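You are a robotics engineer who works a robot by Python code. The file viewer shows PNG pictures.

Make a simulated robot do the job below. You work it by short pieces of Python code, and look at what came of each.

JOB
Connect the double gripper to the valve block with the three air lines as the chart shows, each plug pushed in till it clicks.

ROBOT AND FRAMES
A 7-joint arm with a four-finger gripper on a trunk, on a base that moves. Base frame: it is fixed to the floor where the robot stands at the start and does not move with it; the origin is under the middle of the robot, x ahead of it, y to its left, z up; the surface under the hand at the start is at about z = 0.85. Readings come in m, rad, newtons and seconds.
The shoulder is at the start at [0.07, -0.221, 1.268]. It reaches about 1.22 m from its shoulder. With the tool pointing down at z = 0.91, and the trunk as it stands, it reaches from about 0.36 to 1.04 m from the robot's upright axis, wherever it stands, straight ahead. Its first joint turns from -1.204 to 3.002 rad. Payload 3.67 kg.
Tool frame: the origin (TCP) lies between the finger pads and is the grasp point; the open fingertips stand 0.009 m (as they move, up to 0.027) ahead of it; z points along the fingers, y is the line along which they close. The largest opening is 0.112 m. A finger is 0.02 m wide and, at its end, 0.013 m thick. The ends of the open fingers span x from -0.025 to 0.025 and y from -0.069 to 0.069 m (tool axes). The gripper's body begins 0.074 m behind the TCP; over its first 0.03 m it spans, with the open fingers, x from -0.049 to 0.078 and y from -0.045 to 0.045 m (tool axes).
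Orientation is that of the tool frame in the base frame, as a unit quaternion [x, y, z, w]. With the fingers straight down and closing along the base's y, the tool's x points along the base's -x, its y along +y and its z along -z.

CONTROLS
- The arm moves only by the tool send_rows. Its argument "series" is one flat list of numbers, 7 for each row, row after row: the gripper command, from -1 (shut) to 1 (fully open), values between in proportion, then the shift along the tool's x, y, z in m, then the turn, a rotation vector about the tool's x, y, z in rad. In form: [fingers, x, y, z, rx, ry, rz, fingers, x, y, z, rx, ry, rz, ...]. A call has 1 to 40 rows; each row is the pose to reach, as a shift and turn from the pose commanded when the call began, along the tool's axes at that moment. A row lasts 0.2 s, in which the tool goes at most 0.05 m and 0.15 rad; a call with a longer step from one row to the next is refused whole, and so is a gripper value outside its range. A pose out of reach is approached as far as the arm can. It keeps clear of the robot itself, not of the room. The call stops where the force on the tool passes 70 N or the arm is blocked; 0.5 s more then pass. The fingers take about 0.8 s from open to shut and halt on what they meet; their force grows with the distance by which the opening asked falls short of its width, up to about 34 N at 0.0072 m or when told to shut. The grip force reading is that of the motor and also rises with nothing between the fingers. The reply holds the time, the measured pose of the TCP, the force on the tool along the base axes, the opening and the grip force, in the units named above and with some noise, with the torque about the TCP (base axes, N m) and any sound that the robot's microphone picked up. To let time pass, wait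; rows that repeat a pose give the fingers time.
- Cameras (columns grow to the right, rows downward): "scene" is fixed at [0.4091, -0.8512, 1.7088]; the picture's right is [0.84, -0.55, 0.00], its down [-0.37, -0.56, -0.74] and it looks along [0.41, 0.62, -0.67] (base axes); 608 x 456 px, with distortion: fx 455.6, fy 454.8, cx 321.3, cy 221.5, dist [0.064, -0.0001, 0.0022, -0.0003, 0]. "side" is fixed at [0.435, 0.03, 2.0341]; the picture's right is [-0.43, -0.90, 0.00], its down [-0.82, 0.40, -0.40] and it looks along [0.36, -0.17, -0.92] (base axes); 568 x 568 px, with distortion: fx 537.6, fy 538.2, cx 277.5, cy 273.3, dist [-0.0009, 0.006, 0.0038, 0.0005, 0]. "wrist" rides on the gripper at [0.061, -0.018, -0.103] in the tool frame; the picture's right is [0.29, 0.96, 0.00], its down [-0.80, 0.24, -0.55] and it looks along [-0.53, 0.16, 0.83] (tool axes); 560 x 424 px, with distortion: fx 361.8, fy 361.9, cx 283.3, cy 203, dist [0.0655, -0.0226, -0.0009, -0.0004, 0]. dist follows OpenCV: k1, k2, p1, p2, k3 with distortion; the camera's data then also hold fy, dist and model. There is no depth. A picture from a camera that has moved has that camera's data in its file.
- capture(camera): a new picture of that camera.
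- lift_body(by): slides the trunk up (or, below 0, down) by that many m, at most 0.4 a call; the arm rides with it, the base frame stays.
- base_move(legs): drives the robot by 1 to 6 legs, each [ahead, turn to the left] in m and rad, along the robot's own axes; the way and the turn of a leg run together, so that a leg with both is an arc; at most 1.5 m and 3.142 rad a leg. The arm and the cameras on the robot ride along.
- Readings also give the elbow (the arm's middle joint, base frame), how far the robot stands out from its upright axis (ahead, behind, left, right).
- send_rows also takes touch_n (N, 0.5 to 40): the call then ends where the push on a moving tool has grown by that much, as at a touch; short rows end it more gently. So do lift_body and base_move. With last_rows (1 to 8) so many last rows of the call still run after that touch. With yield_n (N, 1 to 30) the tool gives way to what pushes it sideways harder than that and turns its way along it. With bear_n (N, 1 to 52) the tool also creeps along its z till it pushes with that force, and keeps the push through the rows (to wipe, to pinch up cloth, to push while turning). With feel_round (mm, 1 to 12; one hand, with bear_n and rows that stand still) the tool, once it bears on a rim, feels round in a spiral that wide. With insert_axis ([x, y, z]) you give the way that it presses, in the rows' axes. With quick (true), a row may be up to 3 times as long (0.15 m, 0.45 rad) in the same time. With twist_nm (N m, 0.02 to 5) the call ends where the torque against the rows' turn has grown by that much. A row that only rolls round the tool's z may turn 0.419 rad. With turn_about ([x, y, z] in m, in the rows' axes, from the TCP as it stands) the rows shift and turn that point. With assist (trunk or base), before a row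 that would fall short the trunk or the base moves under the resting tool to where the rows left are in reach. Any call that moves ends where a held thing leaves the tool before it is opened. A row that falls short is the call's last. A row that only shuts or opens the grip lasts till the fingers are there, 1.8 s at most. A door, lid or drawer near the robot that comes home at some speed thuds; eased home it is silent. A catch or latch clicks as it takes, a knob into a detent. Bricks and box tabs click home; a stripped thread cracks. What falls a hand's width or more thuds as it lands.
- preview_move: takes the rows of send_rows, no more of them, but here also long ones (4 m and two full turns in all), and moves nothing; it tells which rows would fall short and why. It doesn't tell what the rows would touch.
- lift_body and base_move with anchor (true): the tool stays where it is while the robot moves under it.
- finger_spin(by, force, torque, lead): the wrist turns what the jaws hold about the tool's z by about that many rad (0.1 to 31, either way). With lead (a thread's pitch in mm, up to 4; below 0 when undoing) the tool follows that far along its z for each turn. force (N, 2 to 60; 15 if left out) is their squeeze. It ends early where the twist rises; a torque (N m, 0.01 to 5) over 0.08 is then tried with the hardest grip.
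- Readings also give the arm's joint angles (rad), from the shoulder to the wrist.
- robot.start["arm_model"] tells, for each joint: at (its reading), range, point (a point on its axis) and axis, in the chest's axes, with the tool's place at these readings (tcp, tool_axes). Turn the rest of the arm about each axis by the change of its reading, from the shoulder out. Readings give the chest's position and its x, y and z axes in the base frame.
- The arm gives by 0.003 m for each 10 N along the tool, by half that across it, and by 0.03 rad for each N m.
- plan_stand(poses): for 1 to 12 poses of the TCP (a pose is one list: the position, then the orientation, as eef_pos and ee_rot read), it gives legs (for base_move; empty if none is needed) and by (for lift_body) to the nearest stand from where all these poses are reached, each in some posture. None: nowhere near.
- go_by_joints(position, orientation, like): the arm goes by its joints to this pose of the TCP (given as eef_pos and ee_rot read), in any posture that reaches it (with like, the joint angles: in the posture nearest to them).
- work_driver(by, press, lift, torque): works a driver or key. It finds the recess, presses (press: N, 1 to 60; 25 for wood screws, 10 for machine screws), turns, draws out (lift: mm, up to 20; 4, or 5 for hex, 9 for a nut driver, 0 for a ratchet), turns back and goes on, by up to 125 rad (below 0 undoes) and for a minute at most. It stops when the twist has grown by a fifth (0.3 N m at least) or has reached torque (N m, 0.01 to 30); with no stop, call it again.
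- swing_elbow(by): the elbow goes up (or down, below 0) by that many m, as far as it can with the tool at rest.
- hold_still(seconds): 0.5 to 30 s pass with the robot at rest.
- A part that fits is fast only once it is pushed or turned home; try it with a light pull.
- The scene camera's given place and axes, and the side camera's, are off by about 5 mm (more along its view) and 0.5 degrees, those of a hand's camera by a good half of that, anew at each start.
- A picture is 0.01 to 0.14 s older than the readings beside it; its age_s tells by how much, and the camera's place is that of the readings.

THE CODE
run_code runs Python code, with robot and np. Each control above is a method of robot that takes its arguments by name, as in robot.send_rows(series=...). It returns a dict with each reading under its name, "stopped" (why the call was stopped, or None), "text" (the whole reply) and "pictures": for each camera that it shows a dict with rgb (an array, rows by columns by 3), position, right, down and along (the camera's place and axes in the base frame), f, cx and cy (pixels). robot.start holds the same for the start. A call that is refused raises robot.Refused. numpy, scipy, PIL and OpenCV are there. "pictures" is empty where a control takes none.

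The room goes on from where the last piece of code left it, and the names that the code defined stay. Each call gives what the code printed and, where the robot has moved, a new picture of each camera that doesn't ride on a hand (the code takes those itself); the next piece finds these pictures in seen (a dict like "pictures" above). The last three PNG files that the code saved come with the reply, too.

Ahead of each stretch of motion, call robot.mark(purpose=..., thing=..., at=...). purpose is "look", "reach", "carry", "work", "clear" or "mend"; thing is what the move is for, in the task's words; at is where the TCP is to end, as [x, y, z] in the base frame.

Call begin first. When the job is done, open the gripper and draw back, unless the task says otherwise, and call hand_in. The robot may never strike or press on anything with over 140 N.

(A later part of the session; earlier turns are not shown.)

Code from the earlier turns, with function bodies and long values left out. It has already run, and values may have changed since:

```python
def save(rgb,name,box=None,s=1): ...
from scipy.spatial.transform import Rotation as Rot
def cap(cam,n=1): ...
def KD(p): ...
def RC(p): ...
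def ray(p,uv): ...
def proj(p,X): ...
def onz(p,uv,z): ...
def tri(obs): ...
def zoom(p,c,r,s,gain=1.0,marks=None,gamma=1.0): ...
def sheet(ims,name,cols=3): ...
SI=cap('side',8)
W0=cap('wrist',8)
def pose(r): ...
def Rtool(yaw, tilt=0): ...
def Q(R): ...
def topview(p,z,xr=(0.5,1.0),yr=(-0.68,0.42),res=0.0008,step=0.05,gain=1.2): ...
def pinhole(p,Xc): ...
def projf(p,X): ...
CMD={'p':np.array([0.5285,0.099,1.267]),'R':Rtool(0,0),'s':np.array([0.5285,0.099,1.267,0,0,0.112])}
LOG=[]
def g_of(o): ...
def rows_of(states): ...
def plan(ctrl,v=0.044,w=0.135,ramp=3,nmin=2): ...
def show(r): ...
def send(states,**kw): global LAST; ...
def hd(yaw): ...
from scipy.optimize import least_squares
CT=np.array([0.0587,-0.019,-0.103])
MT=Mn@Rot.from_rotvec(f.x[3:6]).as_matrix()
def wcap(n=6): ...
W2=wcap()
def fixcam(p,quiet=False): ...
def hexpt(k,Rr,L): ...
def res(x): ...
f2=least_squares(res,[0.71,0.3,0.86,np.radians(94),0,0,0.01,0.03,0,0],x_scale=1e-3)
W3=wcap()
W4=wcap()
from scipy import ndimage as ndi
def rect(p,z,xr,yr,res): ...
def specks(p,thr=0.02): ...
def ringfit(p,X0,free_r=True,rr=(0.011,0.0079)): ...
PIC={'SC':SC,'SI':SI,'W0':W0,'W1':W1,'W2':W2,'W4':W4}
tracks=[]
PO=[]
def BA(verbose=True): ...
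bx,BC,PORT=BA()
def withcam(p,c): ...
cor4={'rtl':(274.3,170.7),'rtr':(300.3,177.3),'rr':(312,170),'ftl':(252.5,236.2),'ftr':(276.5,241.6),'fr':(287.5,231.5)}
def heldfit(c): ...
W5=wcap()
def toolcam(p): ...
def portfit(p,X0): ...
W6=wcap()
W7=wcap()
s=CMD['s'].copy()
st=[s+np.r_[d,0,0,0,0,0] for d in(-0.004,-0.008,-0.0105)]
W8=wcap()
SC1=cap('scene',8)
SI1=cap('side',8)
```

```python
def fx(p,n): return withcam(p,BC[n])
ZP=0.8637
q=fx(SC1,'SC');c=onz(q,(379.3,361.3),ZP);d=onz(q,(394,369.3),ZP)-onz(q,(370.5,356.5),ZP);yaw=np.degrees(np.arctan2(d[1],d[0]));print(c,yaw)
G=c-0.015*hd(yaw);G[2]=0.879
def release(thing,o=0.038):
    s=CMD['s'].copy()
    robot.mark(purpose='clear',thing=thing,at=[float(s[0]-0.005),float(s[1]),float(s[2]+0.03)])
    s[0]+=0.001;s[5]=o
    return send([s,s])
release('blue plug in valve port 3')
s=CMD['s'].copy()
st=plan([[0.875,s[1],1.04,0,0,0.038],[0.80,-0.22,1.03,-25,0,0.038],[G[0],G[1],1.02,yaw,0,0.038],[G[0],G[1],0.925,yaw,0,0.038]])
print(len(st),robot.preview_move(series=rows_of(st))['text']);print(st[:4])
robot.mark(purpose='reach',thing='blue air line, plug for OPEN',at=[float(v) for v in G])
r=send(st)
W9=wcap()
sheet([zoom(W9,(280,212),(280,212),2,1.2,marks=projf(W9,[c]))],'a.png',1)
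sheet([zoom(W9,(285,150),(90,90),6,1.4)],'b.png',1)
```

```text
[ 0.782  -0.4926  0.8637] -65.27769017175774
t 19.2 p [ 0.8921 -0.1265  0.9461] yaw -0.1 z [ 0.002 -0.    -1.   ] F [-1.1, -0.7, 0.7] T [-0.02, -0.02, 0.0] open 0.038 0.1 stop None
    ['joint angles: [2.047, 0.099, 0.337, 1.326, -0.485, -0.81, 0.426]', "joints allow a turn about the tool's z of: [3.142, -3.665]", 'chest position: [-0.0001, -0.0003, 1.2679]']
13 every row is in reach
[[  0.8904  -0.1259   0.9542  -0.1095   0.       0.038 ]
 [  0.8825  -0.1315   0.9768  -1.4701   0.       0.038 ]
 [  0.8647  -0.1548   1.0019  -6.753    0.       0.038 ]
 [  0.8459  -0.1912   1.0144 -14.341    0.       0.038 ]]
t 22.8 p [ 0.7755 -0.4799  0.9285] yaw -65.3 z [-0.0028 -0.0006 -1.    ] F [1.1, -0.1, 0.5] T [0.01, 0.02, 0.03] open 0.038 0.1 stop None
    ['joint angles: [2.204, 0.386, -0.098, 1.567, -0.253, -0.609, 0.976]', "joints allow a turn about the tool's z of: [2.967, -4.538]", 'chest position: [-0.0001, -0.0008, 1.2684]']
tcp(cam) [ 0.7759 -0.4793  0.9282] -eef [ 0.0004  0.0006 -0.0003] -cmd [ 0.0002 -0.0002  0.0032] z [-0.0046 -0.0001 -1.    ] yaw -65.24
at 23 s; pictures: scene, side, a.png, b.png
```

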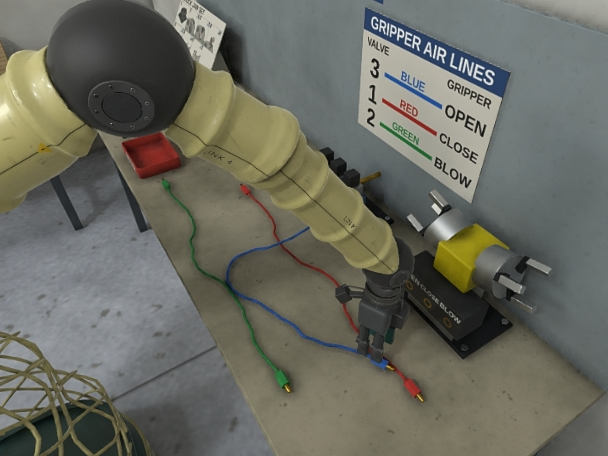

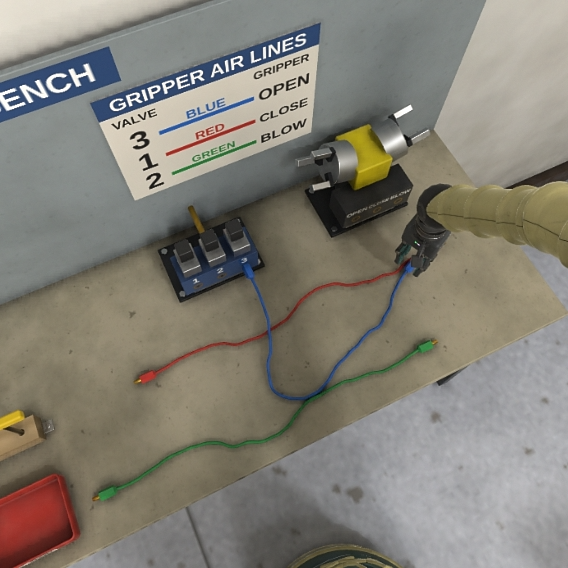

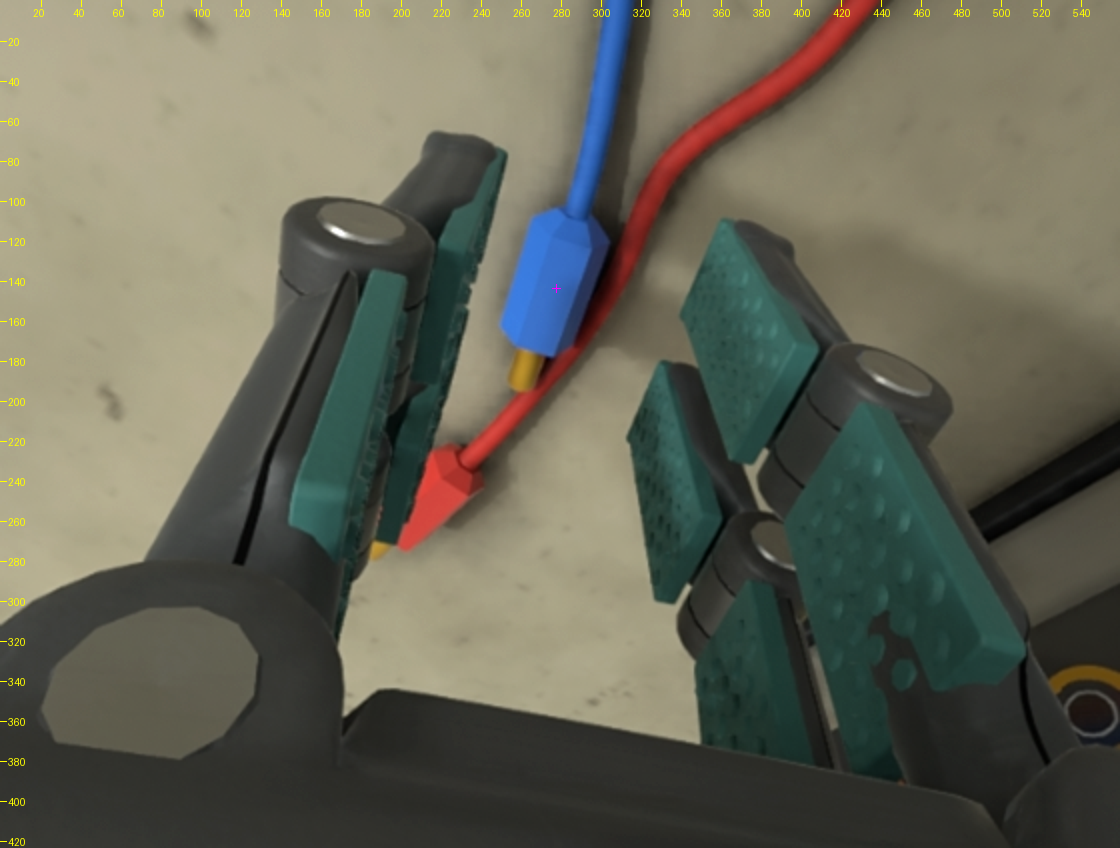

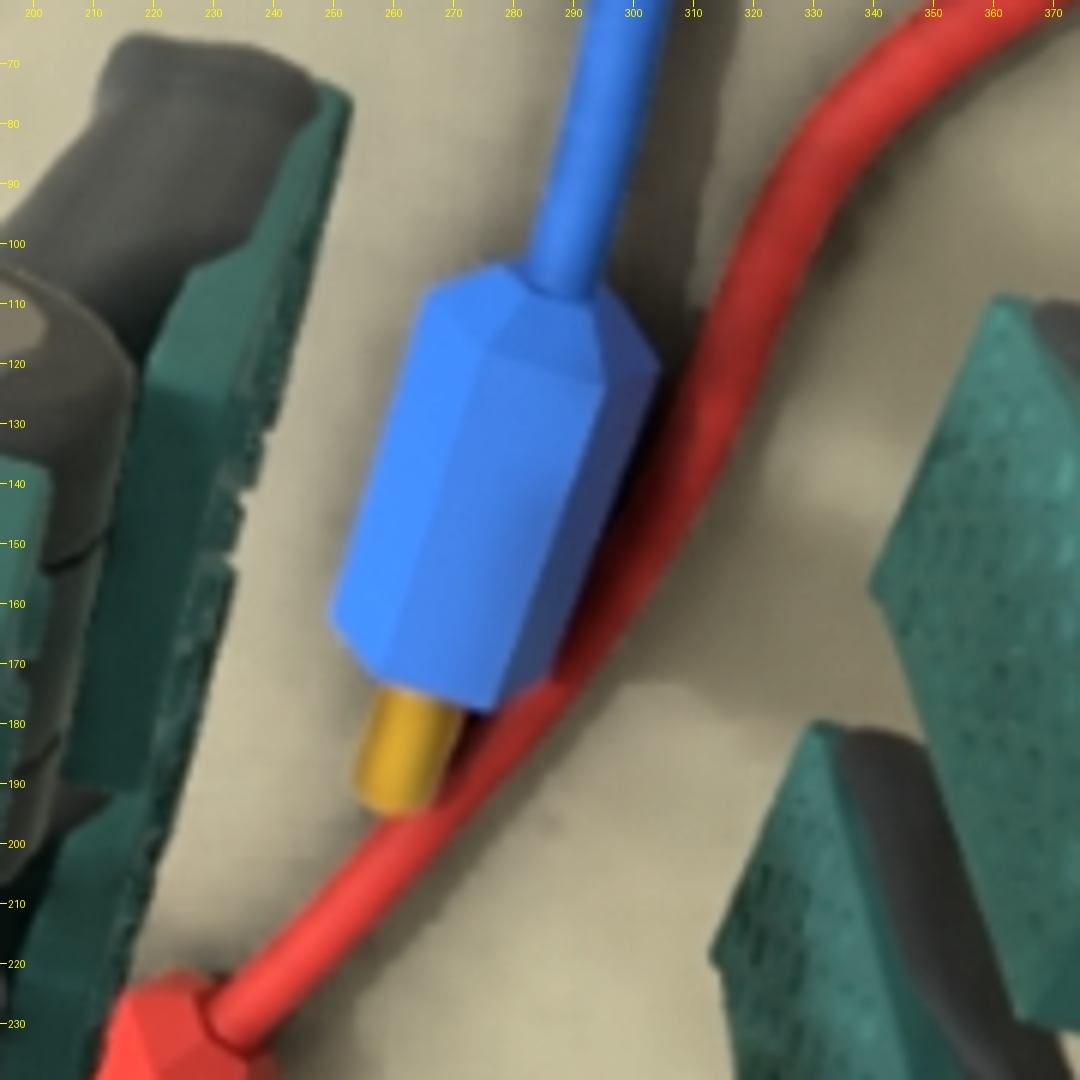

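```python
def sync(p):
    t=0.7*p['tcp']+0.3*np.array(p['r']['eef_pos']);CMD['p']=t.copy();CMD['s'][:3]=t
def send(states,**kw):
    global LAST
    states=np.array(states,float);s0=CMD['s'].copy()
    r=robot.send_rows(series=rows_of(states),**kw)
    s=states[-1].copy()
    if r['stopped']:
        import re
        m=re.search(r'row (\d+)',r['stopped']);i=int(m.group(1))-1 if m else len(states)-1
        a=states[i-1] if i>0 else s0;s=states[i].copy();d=s[:3]-a[:3]
        if np.linalg.norm(d)>1e-6 and "row's line" in r['stopped']:
            d/=np.linalg.norm(d);s[:3]+=d*((np.array(r['eef_pos'])-s[:3])@d)
        else: s[:3]=r['eef_pos']
    CMD['s']=s;CMD['p']=s[:3].copy();CMD['R']=Rtool(s[3],s[4])
    LAST=r;LOG.append(r);show(r);return r
def plugfit(p,c,X0,yaw0):
    def rs(x):
        Rp=Rot.from_euler('ZYX',x[3:6]).as_matrix()
        X=x[:3]+np.array([hexpt(k,0.00982,0.0299) for k in c])@Rp.T
        return np.r_[((projf(p,X)-np.array(list(c.values())))/0.4).ravel(),(x[2]-ZP)/0.0015,x[4]/0.03]
    F=least_squares(rs,[*X0,np.radians(yaw0),0,0],x_scale=1e-3)
    print('plug',F.x[:3],np.degrees(F.x[3:]),'res',np.round(F.fun,1),'tool',p['Rt'].T@(F.x[:3]-p['tcp']))
    return F.x[:3],np.degrees(F.x[3])
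c9={'rl':(265.2,108.3),'rtl':(275.3,118),'rtr':(295.3,123.7),'rr':(304.5,120),'fl':(249,162),'ftl':(257.3,172.8),'ftr':(276.5,178.2),'fr':(286.5,172.5)}
c,yaw=plugfit(W9,c9,c,yaw)
n=hd(yaw+90)
for uv in[(380,47),(350,67),(333,82),(320,108),(313,132),(303,155),(290,172),(275,189),(260,203),(240,224)]:
    X=onz(W9,uv,0.8585)-c;print('along %.1f side %.1f'%(X@hd(yaw)*1000,X@n*1000))
print(np.linalg.norm(onz(W9,(313.5,106),0.8585)-onz(W9,(327,111),0.8585)))
print(projf(W9,PORT['B']))
sheet([zoom(W9,(530,355),(30,30),10,1.4,marks=projf(W9,PORT['B']))],'b.png',1)
```

```text
plug [ 0.7806 -0.4923  0.8642] [-65.8102   0.4949  -0.3651] res [ 0.1 -0.7 -1.  -0.7  0.3  0.7  0.5  0.3  1.1  0.7  0.9  0.3  0.1 -0.3 -1.9 -0.3  0.3  0.3] tool [-0.0139 -0.001   0.064 ]
along -54.2 side 31.3
along -42.6 side 22.1
along -34.2 side 17.2
along -21.0 side 15.8
along -8.4 side 16.8
along 5.2 side 16.2
along 16.9 side 12.9
along 29.6 side 8.2
along 41.2 side 2.7
along 59.3 side -4.6
0.007140662246688106
[[439.2128 407.6698]]
at 23 s; pictures: b.png
```

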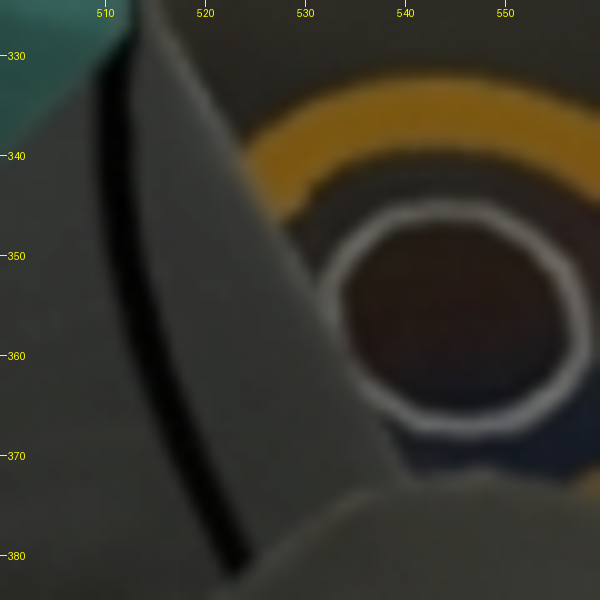

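```python
sync(W9)
G=c-0.015*hd(yaw)
def S6(p,z,yaw,o): return np.array([p[0],p[1],z,yaw,0,o])
st=list(plan([S6(G-0.002*n,0.91,yaw,0.03),S6(G-0.002*n,0.8875,yaw,0.03)],v=0.025))
for x in st: x[5]=0.03
st+=[S6(G-d*n,z,yaw,0.03) for d,z in((0.007,0.887),(0.014,0.887),(0.0195,0.8868),(0.021,0.883),(0.021,0.8793))]
robot.mark(purpose='reach',thing='blue air line, plug for OPEN',at=[float(v) for v in st[-1][:3]])
r=send(st)
W10=wcap()
sheet([zoom(W10,(280,212),(280,212),2,1.3)],'a.png',1)
sheet([zoom(W10,(295,185),(90,90),6,1.5)],'b.png',1)
```

```text
t 25.1 p [ 0.7558 -0.4881  0.8797] yaw -65.5 z [-0.0028 -0.0006 -1.    ] F [0.2, -0.3, 0.7] T [0.01, 0.02, 0.02] open 0.03 0.1 stop None
    ['joint angles: [2.145, 0.401, -0.105, 1.585, -0.248, -0.531, 0.963]', "joints allow a turn about the tool's z of: [2.967, -4.538]", 'chest position: [-0.0, -0.0008, 1.2691]']
tcp(cam) [ 0.7565 -0.4873  0.8771] -eef [ 0.0007  0.0008 -0.0026] -cmd [ 0.0012 -0.0001 -0.0022] z [-0.0048  0.0034 -1.    ] yaw -65.63
at 25 s; pictures: scene, side, a.png, b.png
```

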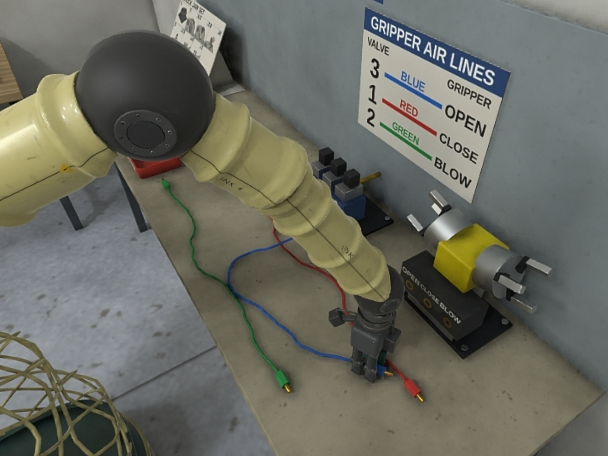

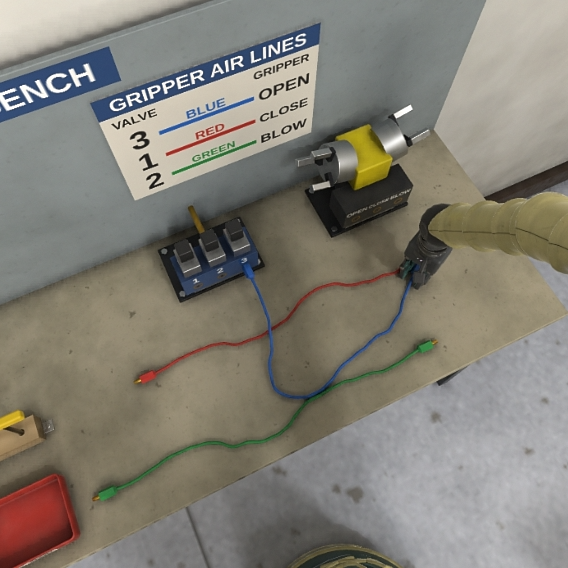

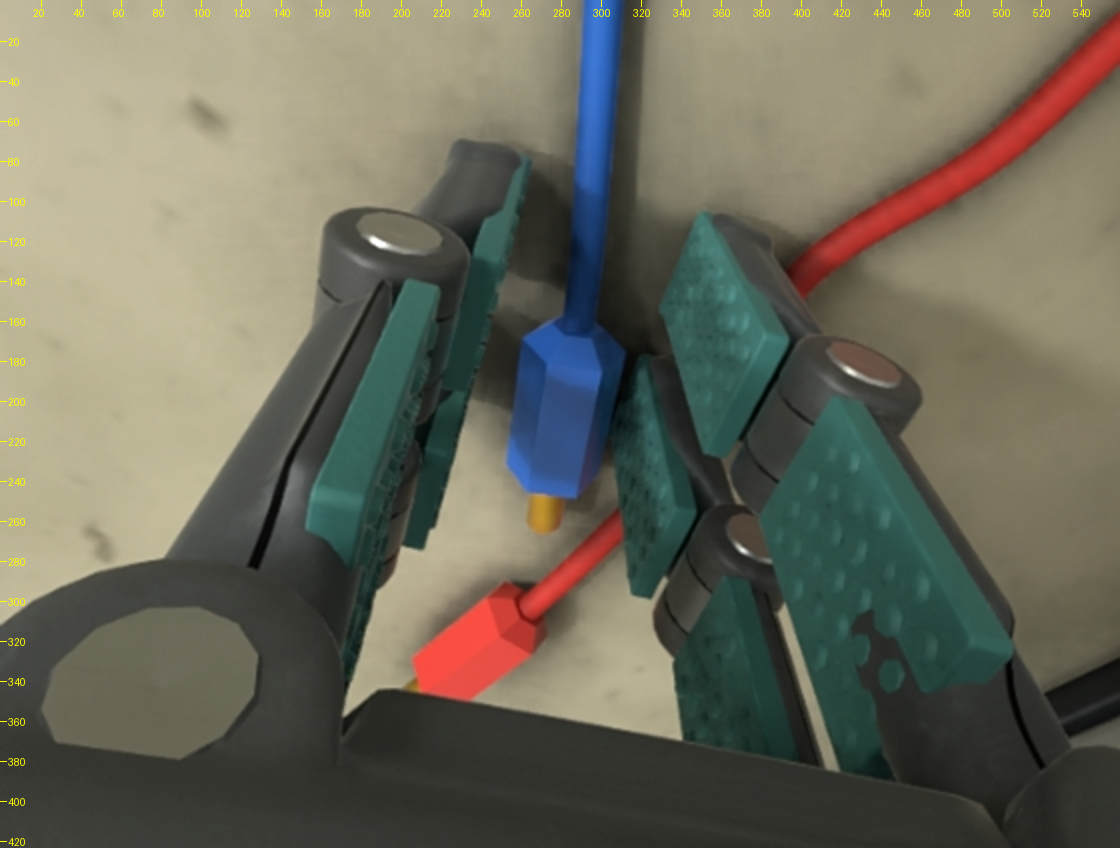

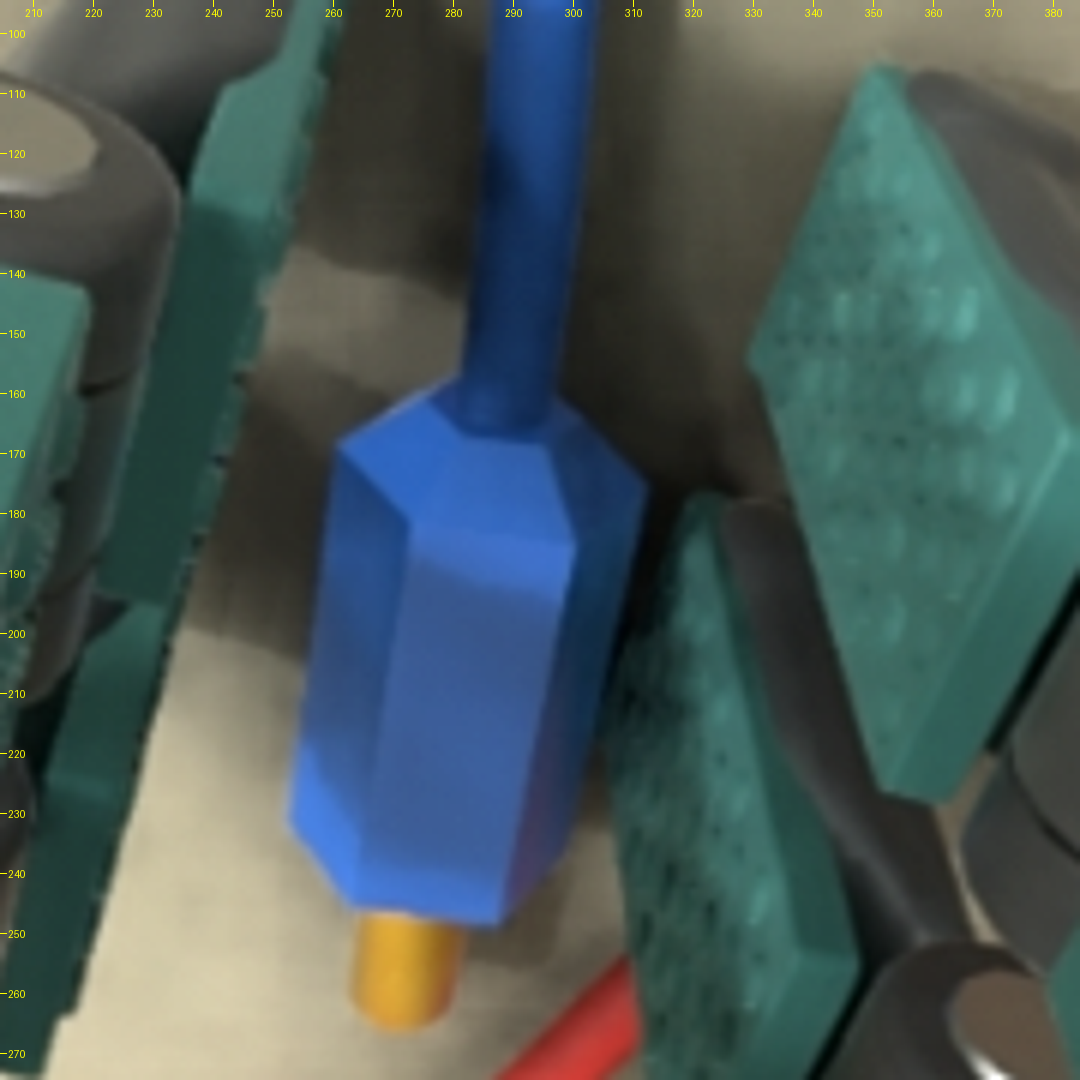

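```python
c10={'rl':(260.2,168),'rtl':(273,182),'rtr':(300.3,185.2),'rr':(312.6,176),'fl':(252.2,231.5),'ftl':(263.3,245.7),'ftr':(287.8,248.8),'fr':(298.3,237.5)}
c,yw=plugfit(W10,c10,c,yaw)
t=W10['Rt'].T@(c-W10['tcp'])
s=CMD['s'].copy();s[:3]+=(-t[0]-0.0155)*hd(s[3]);s[3]+=3;s[5]=0
r=send([s,s,s])
W11=wcap()
sheet([zoom(W11,(285,185),(90,90),6,1.5)],'b.png',1)
PIC['W9']=W9;PO.append(('W9','C',np.array([544.8,356.3])))
PIC['W5']=W5;PO.append(('W5','3',np.array([254.5,260.2])))
PIC['W10']=W10
def addspecks(nm):
    q=specks(PIC[nm]);k=0
    for X,t in tracks:
        if len(q)==0: break
        Xs=onz(fx(SI,'SI'),t[0][1],0.8553)
        qq=np.array([onz(PIC[nm],projf(PIC[nm],v)[0],0.8553) for v in q]);d=np.linalg.norm(qq-Xs,axis=1)
        if d.min()<0.005: t.append((nm,projf(PIC[nm],q[d.argmin()])[0]));k+=1
    print(nm,len(q),k)
addspecks('W9');addspecks('W10');addspecks('W5')
bx,BC,PORT=BA();print(PORT)
```

```text
plug [ 0.7667 -0.5025  0.8612] [-57.3294   0.1957   0.1055] res [ 0.8  1.1 -0.1 -0.7  0.3  0.4 -0.2 -1.3  0.2 -0.2 -1.   1.1 -1.2  0.6  1.2 -1.  -1.7  0.1] tool [-0.0182  0.0031  0.0158]
t 25.9 p [ 0.7578 -0.4892  0.8794] yaw -63.1 z [-0.0017  0.001  -1.    ] F [-0.2, 0.3, 0.5] T [-0.03, 0.04, -0.04] open 0.0193 33.9 stop None
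    ['mean force: [-0.06, -0.19, 0.47]', 'joint angles: [2.143, 0.417, -0.089, 1.578, -0.286, -0.538, 0.946]', "joints allow a turn about the tool's z of: [2.967, -4.538]", 'chest position: [-0.0002, -0.0003, 1.2695]']
tcp(cam) [ 0.758  -0.4884  0.8794] -eef [ 0.0002  0.0008 -0.    ] -cmd [0.0017 0.0013 0.0001] z [-0.0033  0.0014 -1.    ] yaw -63.20
W9 5 3
W10 3 1
W5 4 3
cam [ 0.0013  0.0045 -0.0041  0.001  -0.0018 -0.0033 -0.0003 -0.0022  0.0015  0.0006 -0.0007 -0.0018  0.0005 -0.0016  0.0034]
table,vx,z,vy,sp,gx,gy,dz [ 0.8547  0.9231  0.9295 -0.0678  0.0574  0.9217 -0.4675  0.0001] [0.0006 0.0007 0.0006 0.0006 0.0001 0.0007 0.0006 0.0004]
plug [0.7104 0.3023 1.6474 0.0098 0.03  ]
{'W0': array([-0.3, -0.1, -0.3,  0.1, -0.7,  0.4]), 'W1': array([-0.8, -0.3, -0. ,  0.3, -0.6, -0.3]), 'W2': array([ 0.8,  0.3,  0.1, -0.1,  0.3,  0.4]), 'W4': array([-0.2, -0. , -0.6, -0.2, -0.4,  0.1]), 'W9': array([ 0.4,  0. ,  0.3,  0.5,  0.5, -0.4]), 'W5': array([ 0.3,  0.7,  0.4,  0.2,  0.4, -1. ]), 'W10': array([-0.2, -0.6,  0.3,  0.4, -0.2, -0. ])}
med res 0.19897557016193446
{'1': array([ 0.9231, -0.0104,  0.9295]), '2': array([ 0.9231, -0.0678,  0.9295]), '3': array([ 0.9231, -0.1253,  0.9295]), 'O': array([ 0.9217, -0.41  ,  0.9296]), 'C': array([ 0.9217, -0.4675,  0.9296]), 'B': array([ 0.9217, -0.5249,  0.9296])}
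at 26 s; pictures: scene, side, b.png
```

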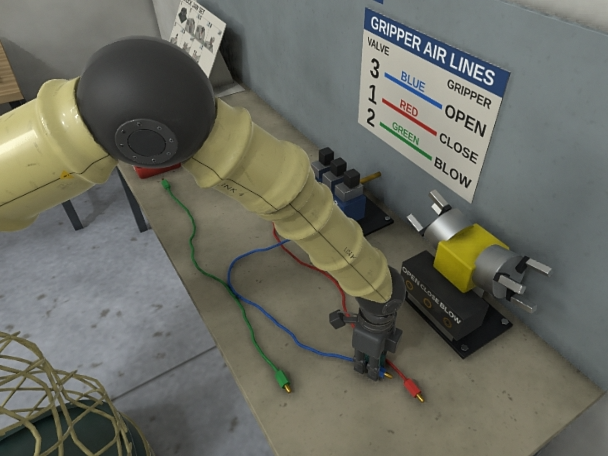

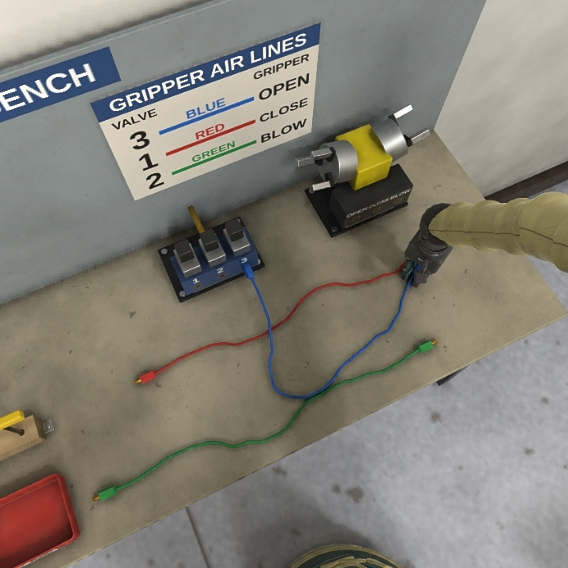

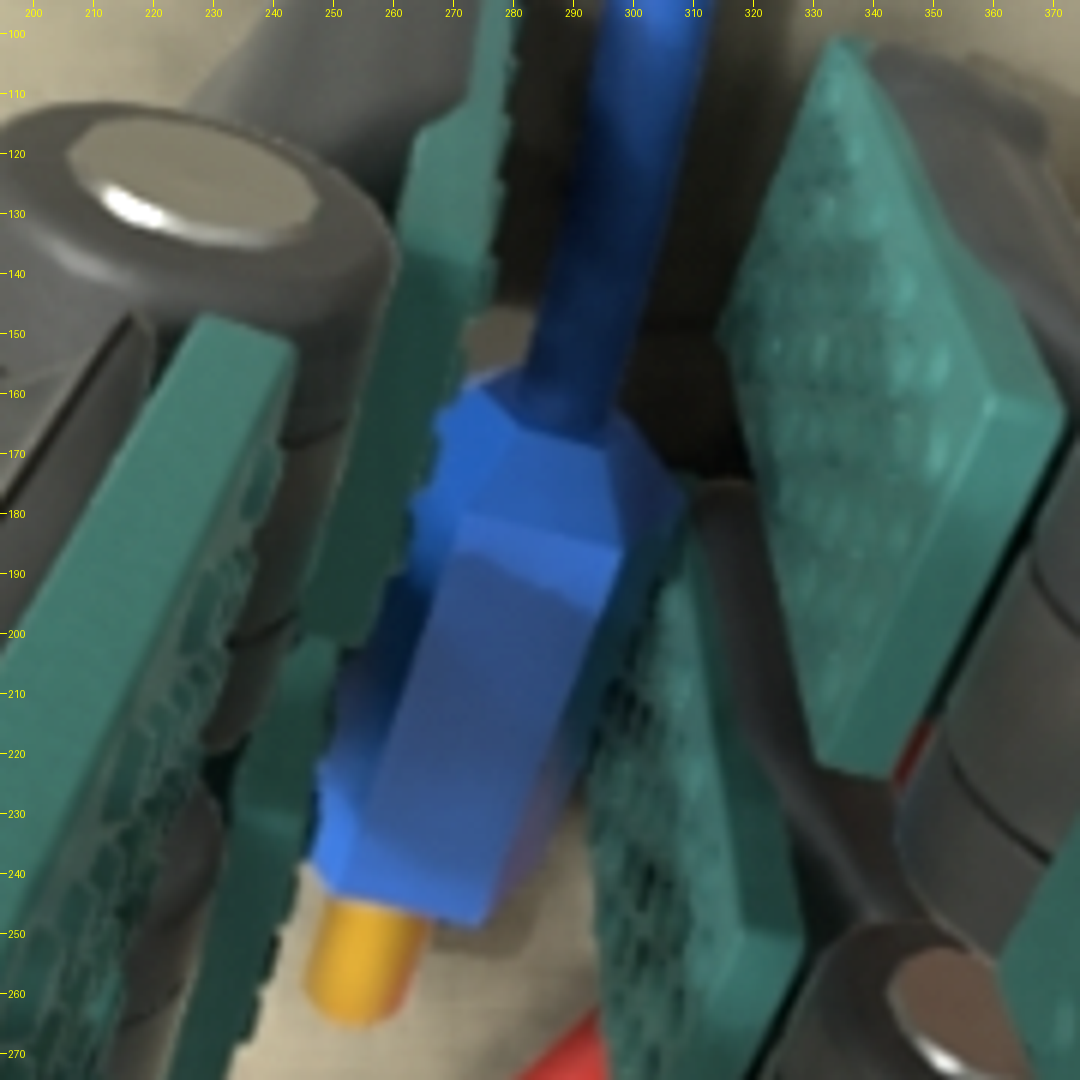

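```python
def heldfit(c,sp=0.005):
    def rs(x):
        Rp=np.diag([-1.,1,-1])@Rot.from_euler('ZYX',x[3:6]).as_matrix()
        return np.r_[np.concatenate([pinhole(W0,MT@(x[:3]+Rp@(hexpt(k,0.00982,0.0299))-CT))-uv for k,uv in c.items()])/0.3,x[1]/0.0003,x[3]/0.01,x[4]/sp]
    F=least_squares(rs,[-0.015,0,0.015,0,0,0],x_scale=1e-3);print('held',F.x[:3],np.degrees(F.x[3:]),np.round(F.fun,1));return F.x
heldfit(cor4)
c11={'rtl':(271,180),'rtr':(298.3,186.3),'rr':(309,177),'ftl':(250,244),'ftr':(274.7,249.3)}
h=heldfit(c11)
def carry(port,h,ctrl,thing,gap=0.021):
    P=PORT[port];tipx=-h[0]+0.032
    E=np.array([P[0]-tipx-gap,P[1],P[2]+h[2]])
    st=plan(ctrl(E)+[[*E,0,0,0]],v=0.04)
    pv=robot.preview_move(series=rows_of(st))['text'];print(len(st),pv)
    assert 'every row' in pv
    robot.mark(purpose='carry',thing=thing,at=[float(P[0]+h[0]-0.015),float(E[1]),float(E[2])])
    send(st);w=wcap()
    X,uv,rr=portfit(w,P);print('port',X,uv,rr,'tool',w['Rt'].T@(X-w['tcp']))
    sheet([zoom(w,(265,245),(75,100),6,1.6)],'b.png',1)
    return w,X
h[2]=0.016
s=CMD['s'].copy()
W12,X=carry('O',h,lambda E:[[s[0],s[1],0.945,s[3]+5,0,0],[0.79,E[1],0.955,0,0,0]],'blue air line plug to gripper port OPEN')
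X4=portfit(W4,PORT['3'])[0];print('ref',X4,W4['Rt'].T@(X4-W4['tcp']))
```

```text
held [-0.0147 -0.0002  0.0156] [-0.1981 -0.5549 -0.8772] [-1.6  0.2  1.6  1.8  0.1 -0.4 -0.9 -0.4  0.  -0.   1.2 -1.4 -0.5 -0.3 -1.9]
held [-0.017  -0.0005  0.0134] [ 0.1848 -0.0196 -2.4448] [ 0.1 -0.4 -0.3  0.1  0.4  0.8  0.6  0.6 -0.2 -0.9 -1.8  0.3 -0.1]
12 every row is in reach
t 28.9 p [ 0.8521 -0.4091  0.945 ] yaw -0.2 z [ 0.  0. -1.] F [0.3, 0.8, -0.2] T [-0.01, 0.02, 0.01] open 0.0193 33.2 stop None
    ['joint angles: [2.117, 0.45, 0.197, 1.405, -0.583, -0.789, 0.15]', "joints allow a turn about the tool's z of: [3.84, -3.491]", 'chest position: [-0.0003, -0.0005, 1.2689]']
tcp(cam) [ 0.8523 -0.4113  0.9435] -eef [ 0.0002 -0.0022 -0.0015] -cmd [ 0.0006 -0.0012 -0.0021] z [-0.001  -0.0024 -1.    ] yaw -0.28
port [ 0.9223 -0.4122  0.928 ] [241.3261 291.4675] [0.0111 0.0078] tool [-0.07   -0.0006  0.0155]
ref [ 0.924  -0.1256  0.9295] [-0.0712 -0.0014  0.0124]
at 29 s; pictures: scene, side, b.png
```

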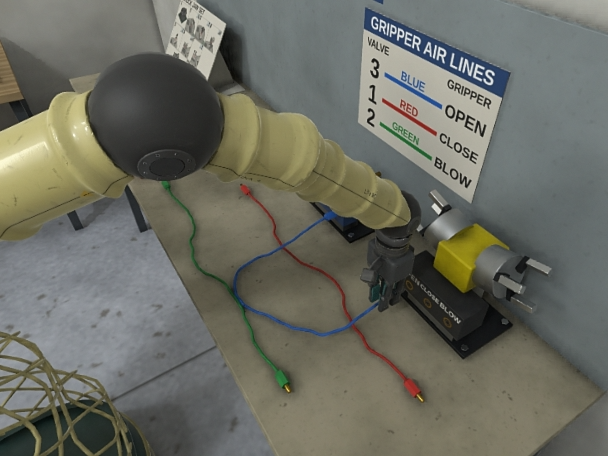

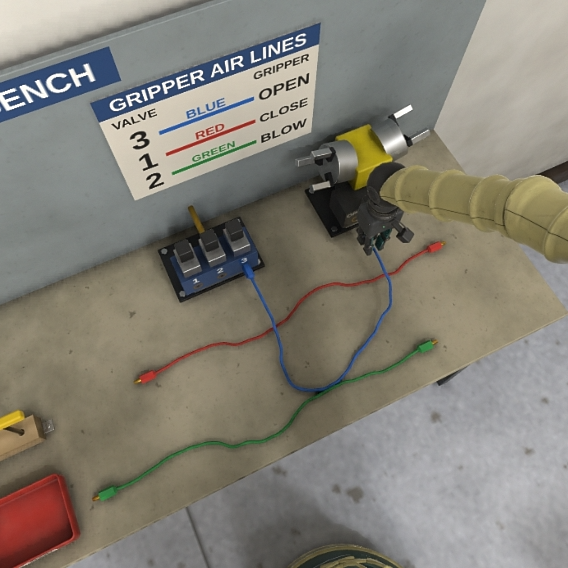

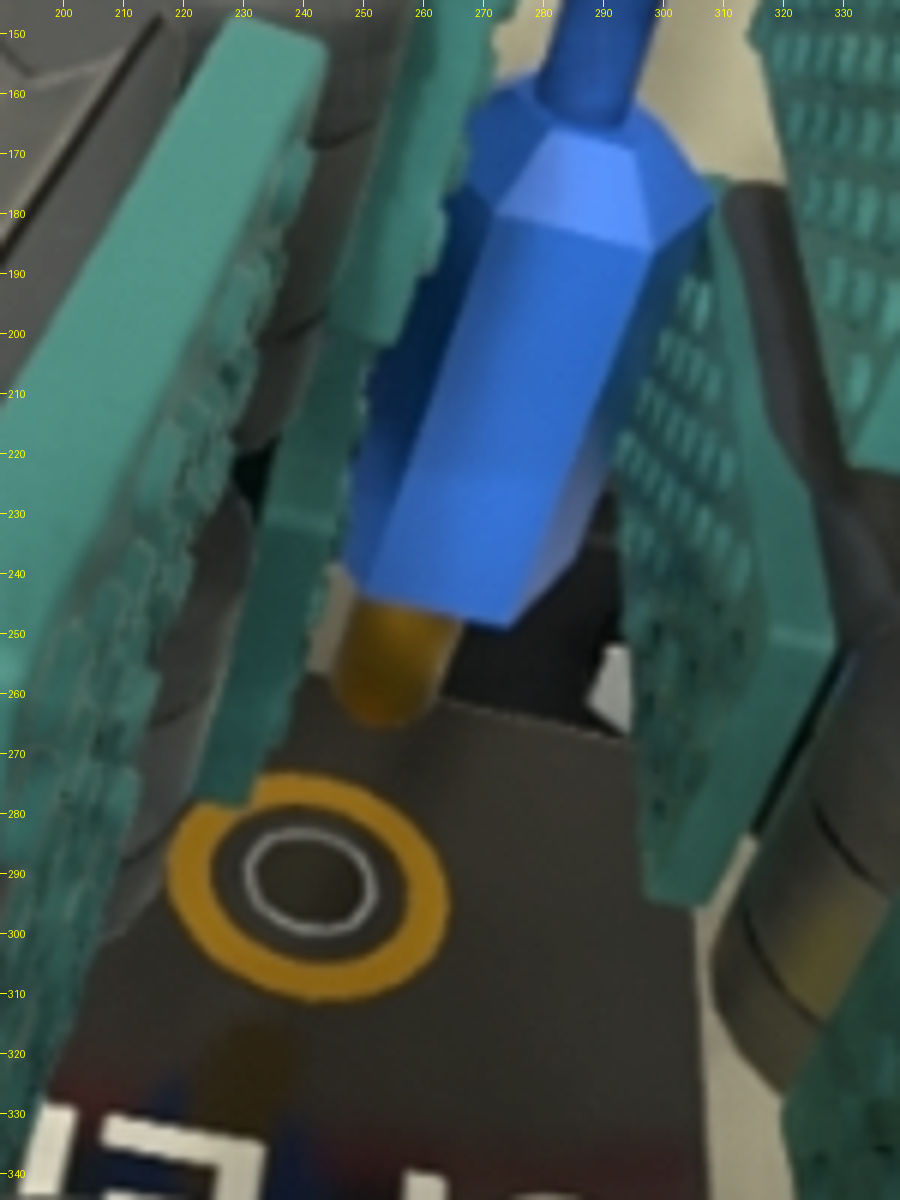

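```python
RH,LH=0.00982,0.0299
def edgefit(p,X0,ang0,held=False,zp=None,draw=None):
    im=ndi.gaussian_filter(np.sqrt(p['rgb'].astype(float)),(0.6,0.6,0))
    E=[('rtl','ftl'),('rtr','ftr'),('rtl','rtr'),('rtr','rr'),('ftl','ftr'),('ftr','fr'),('rr','fr')]
    if not held: E+=[('rl','fl'),('rl','rtl'),('fl','ftl')]
    x=np.r_[X0,np.radians(ang0)]
    def P(x,L): return projf(p,x[:3]+np.atleast_2d(L)@Rot.from_euler('ZYX',x[3:6]).as_matrix().T)
    for rng in (6,4,2.5,2):
        ob=[]
        for a,b in E:
            A,B=hexpt(a,RH,LH),hexpt(b,RH,LH);ua,ub=P(x,[A,B]);d=ub-ua;l=np.linalg.norm(d);d/=l;nn=np.array([-d[1],d[0]])
            m=max(1,int(l/8))
            for t in (np.arange(m)+.5)/m*.8+.1:
                u=P(x,A+t*(B-A))[0];o=np.arange(-rng,rng+.01,.125)
                pts=u+o[:,None,None]*nn+np.arange(-3,3.1)[None,:,None]*d
                pr=np.stack([ndi.map_coordinates(im[...,k],[pts[...,1],pts[...,0]],order=1).mean(1) for k in range(3)],1)
                g=np.linalg.norm(ndi.gaussian_filter1d(pr,4,axis=0,order=1,mode='nearest'),axis=1)*8
                i=g.argmax()
                if 4<i<len(o)-5 and g[i]>0.08: ob.append((A+t*(B-A),u+o[i]*nn,nn,min(1,g[i]/0.4)))
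        L=np.array([o[0] for o in ob]);U=np.array([o[1] for o in ob]);N=np.array([o[2] for o in ob]);Wt=np.array([o[3] for o in ob])
        def rs(x):
            e=((P(x,L)-U)*N).sum(1)*Wt/0.3;e=np.sign(e)*np.sqrt(2*(np.sqrt(1+e*e)-1))
            return np.r_[e,[(x[1]+0.0002)/0.0003,x[3]/0.01,x[4]/0.015] if held else [(x[2]-ZP)/0.0015,x[4]/0.02]]
        F=least_squares(rs,x,x_scale=1e-3);x=F.x
    sd=np.sqrt(np.diag(np.linalg.inv(F.jac.T@F.jac)))
    print('edgefit',x[:3],np.round(np.degrees(x[3:]),1),'sd',np.round(sd[:3]*1000,2),'n',len(ob),'rms %.2f'%np.sqrt(np.mean((((P(x,L)-U)*N).sum(1))**2)))
    edgefit.marks=P(x,[hexpt(a+b,RH,LH) for a in 'rf' for b in('l','tl','tr','r')])
    return x
ZP=0.8632
for w_ in(W3,W4,W5): edgefit(toolcam(w_),[0.0147,0,-0.0155],[0,0,0],True)
for w_ in(W11,W12): x=edgefit(toolcam(w_),[0.018,0,-0.015],[0,0,0],True)
sheet([zoom(W12,(275,215),(55,60),8,1.6,marks=edgefit.marks)],'b.png',1)
x=edgefit(W10,c,[yw,0,0]);print(W10['Rt'].T@(x[:3]-W10['tcp']))
x=edgefit(W2,f2.x[:3],[94,0,0]);print(W2['Rt'].T@(x[:3]-W2['tcp']))
```

```text
edgefit [ 0.0136 -0.0003 -0.0139] [-0.4  0.2  0.3] sd [0.4  0.13 0.54] n 33 rms 0.50
edgefit [ 0.0137  0.0003 -0.014 ] [-0.2  0.6  4.8] sd [0.42 0.14 0.56] n 33 rms 0.53
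edgefit [ 0.0138  0.0003 -0.0141] [-0.2  0.2  4.2] sd [0.41 0.14 0.55] n 33 rms 0.59
edgefit [ 0.0169  0.     -0.0135] [-0.8 -0.1  1.3] sd [0.46 0.14 0.59] n 33 rms 0.50
edgefit [ 0.0172 -0.0006 -0.0135] [-0.3 -0.6 -3.3] sd [0.44 0.13 0.57] n 32 rms 0.25
edgefit [ 0.7667 -0.5023  0.8613] [-57.3   0.6   0.1] sd [0.18 0.21 0.34] n 43 rms 0.21
[-0.018   0.0031  0.0157]
edgefit [0.7099 0.3015 0.8639] [93.8  0.3  0.1] sd [0.08 0.23 0.31] n 44 rms 0.15
[-0.0128  0.0009  0.0137]
at 29 s; pictures: b.png
```

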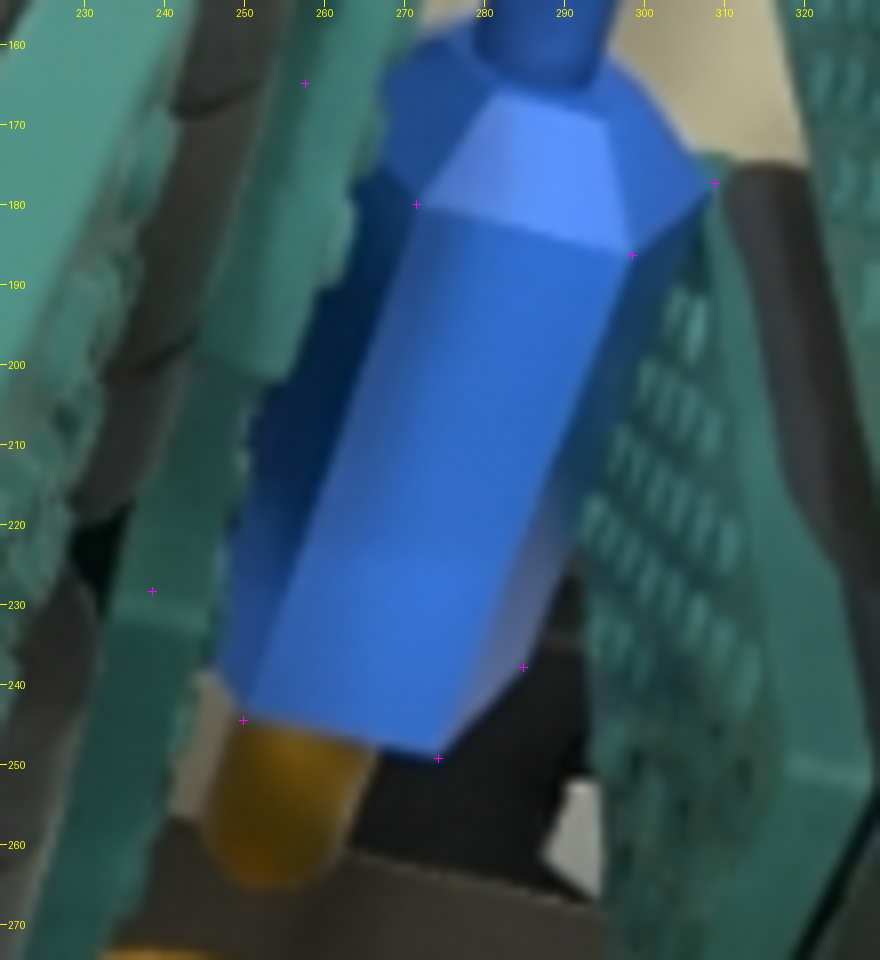

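```python
def insert(seat,dy,dz,thing):
    s=CMD['s'].copy()
    robot.mark(purpose='work',thing='push '+thing,at=[float(s[0]+seat),float(s[1]+dy),float(s[2]+dz)])
    a=seat-0.020;ds=list(np.linspace(0,a,int(np.ceil(a/0.0048))+1)[1:])+list(np.linspace(a,seat-0.009,6)[1:])
    r=send([s+np.r_[d,dy*min(1,1.5*d/a),dz*min(1,1.5*d/a),0,0,0] for d in ds],touch_n=6)
    if r['stopped']: return False
    r=send([s+np.r_[d,dy,dz,0,0,0] for d in np.linspace(seat-0.009,seat+0.008,10)[1:]],touch_n=30)
    if 'heard' not in r['text']: return False
    return pull(thing)
def pull(thing):
    s=CMD['s'].copy();back=(-LAST['contact_force'][0]+6)*0.00036
    robot.mark(purpose='work',thing='light pull on '+thing,at=[float(s[0]-back),float(s[1]),float(s[2])])
    r=send([s+np.r_[-back*k,0,0,0,0,0] for k in(0.4,0.8,1)])
    return r['contact_force'][0]>3
ok=insert(0.037,0.0,-0.0004,'blue plug in gripper port OPEN');print(ok)
w=wcap();SC2=cap('scene',6);SI2=cap('side',6)
sheet([zoom(w,(272,235),(70,90),5,1.8)],'b.png',1)
sheet([topview(fx(SI2,'SI'),0.863),topview(fx(SC2,'SC'),0.863)],'a.png',1)
```

```text
t 31.2 p [ 0.8784 -0.4099  0.9436] yaw -0.2 z [-0.006  0.    -1.   ] F [-3.9, -0.8, -0.9] T [0.01, 0.07, -0.01] open 0.0193 34.1 stop None
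    ['joint angles: [2.072, 0.445, 0.237, 1.314, -0.578, -0.845, 0.134]', "joints allow a turn about the tool's z of: [3.84, -3.316]", 'chest position: [-0.0007, 0.0001, 1.2676]']
t 33.3 p [ 0.8881 -0.4105  0.9439] yaw -0.2 z [-0.018  -0.002  -0.9998] F [-21.8, 1.1, 2.9] T [0.02, 0.38, 0.04] open 0.0193 34.2 stop None
    ['joint angles: [2.044, 0.438, 0.251, 1.258, -0.564, -0.883, 0.112]', "joints allow a turn about the tool's z of: [3.665, -3.316]", 'chest position: [-0.0022, -0.0001, 1.268]', 'heard: snap']
t 34.1 p [ 0.8878 -0.4093  0.9436] yaw -0.3 z [-0.    -0.002 -1.   ] F [1.9, 0.1, 0.7] T [0.01, 0.04, 0.0] open 0.0193 33.9 stop None
    ['joint angles: [2.058, 0.438, 0.243, 1.283, -0.569, -0.855, 0.124]', "joints allow a turn about the tool's z of: [3.665, -3.316]", 'chest position: [0.0011, -0.0008, 1.2684]']
False
tcp(cam) [ 0.8887 -0.4108  0.9446] -eef [ 0.0009 -0.0015  0.001 ] -cmd [ 0.002  -0.0008 -0.0006] z [-0.0041 -0.0032 -1.    ] yaw -0.36
at 34 s; pictures: scene, side, b.png, a.png
```

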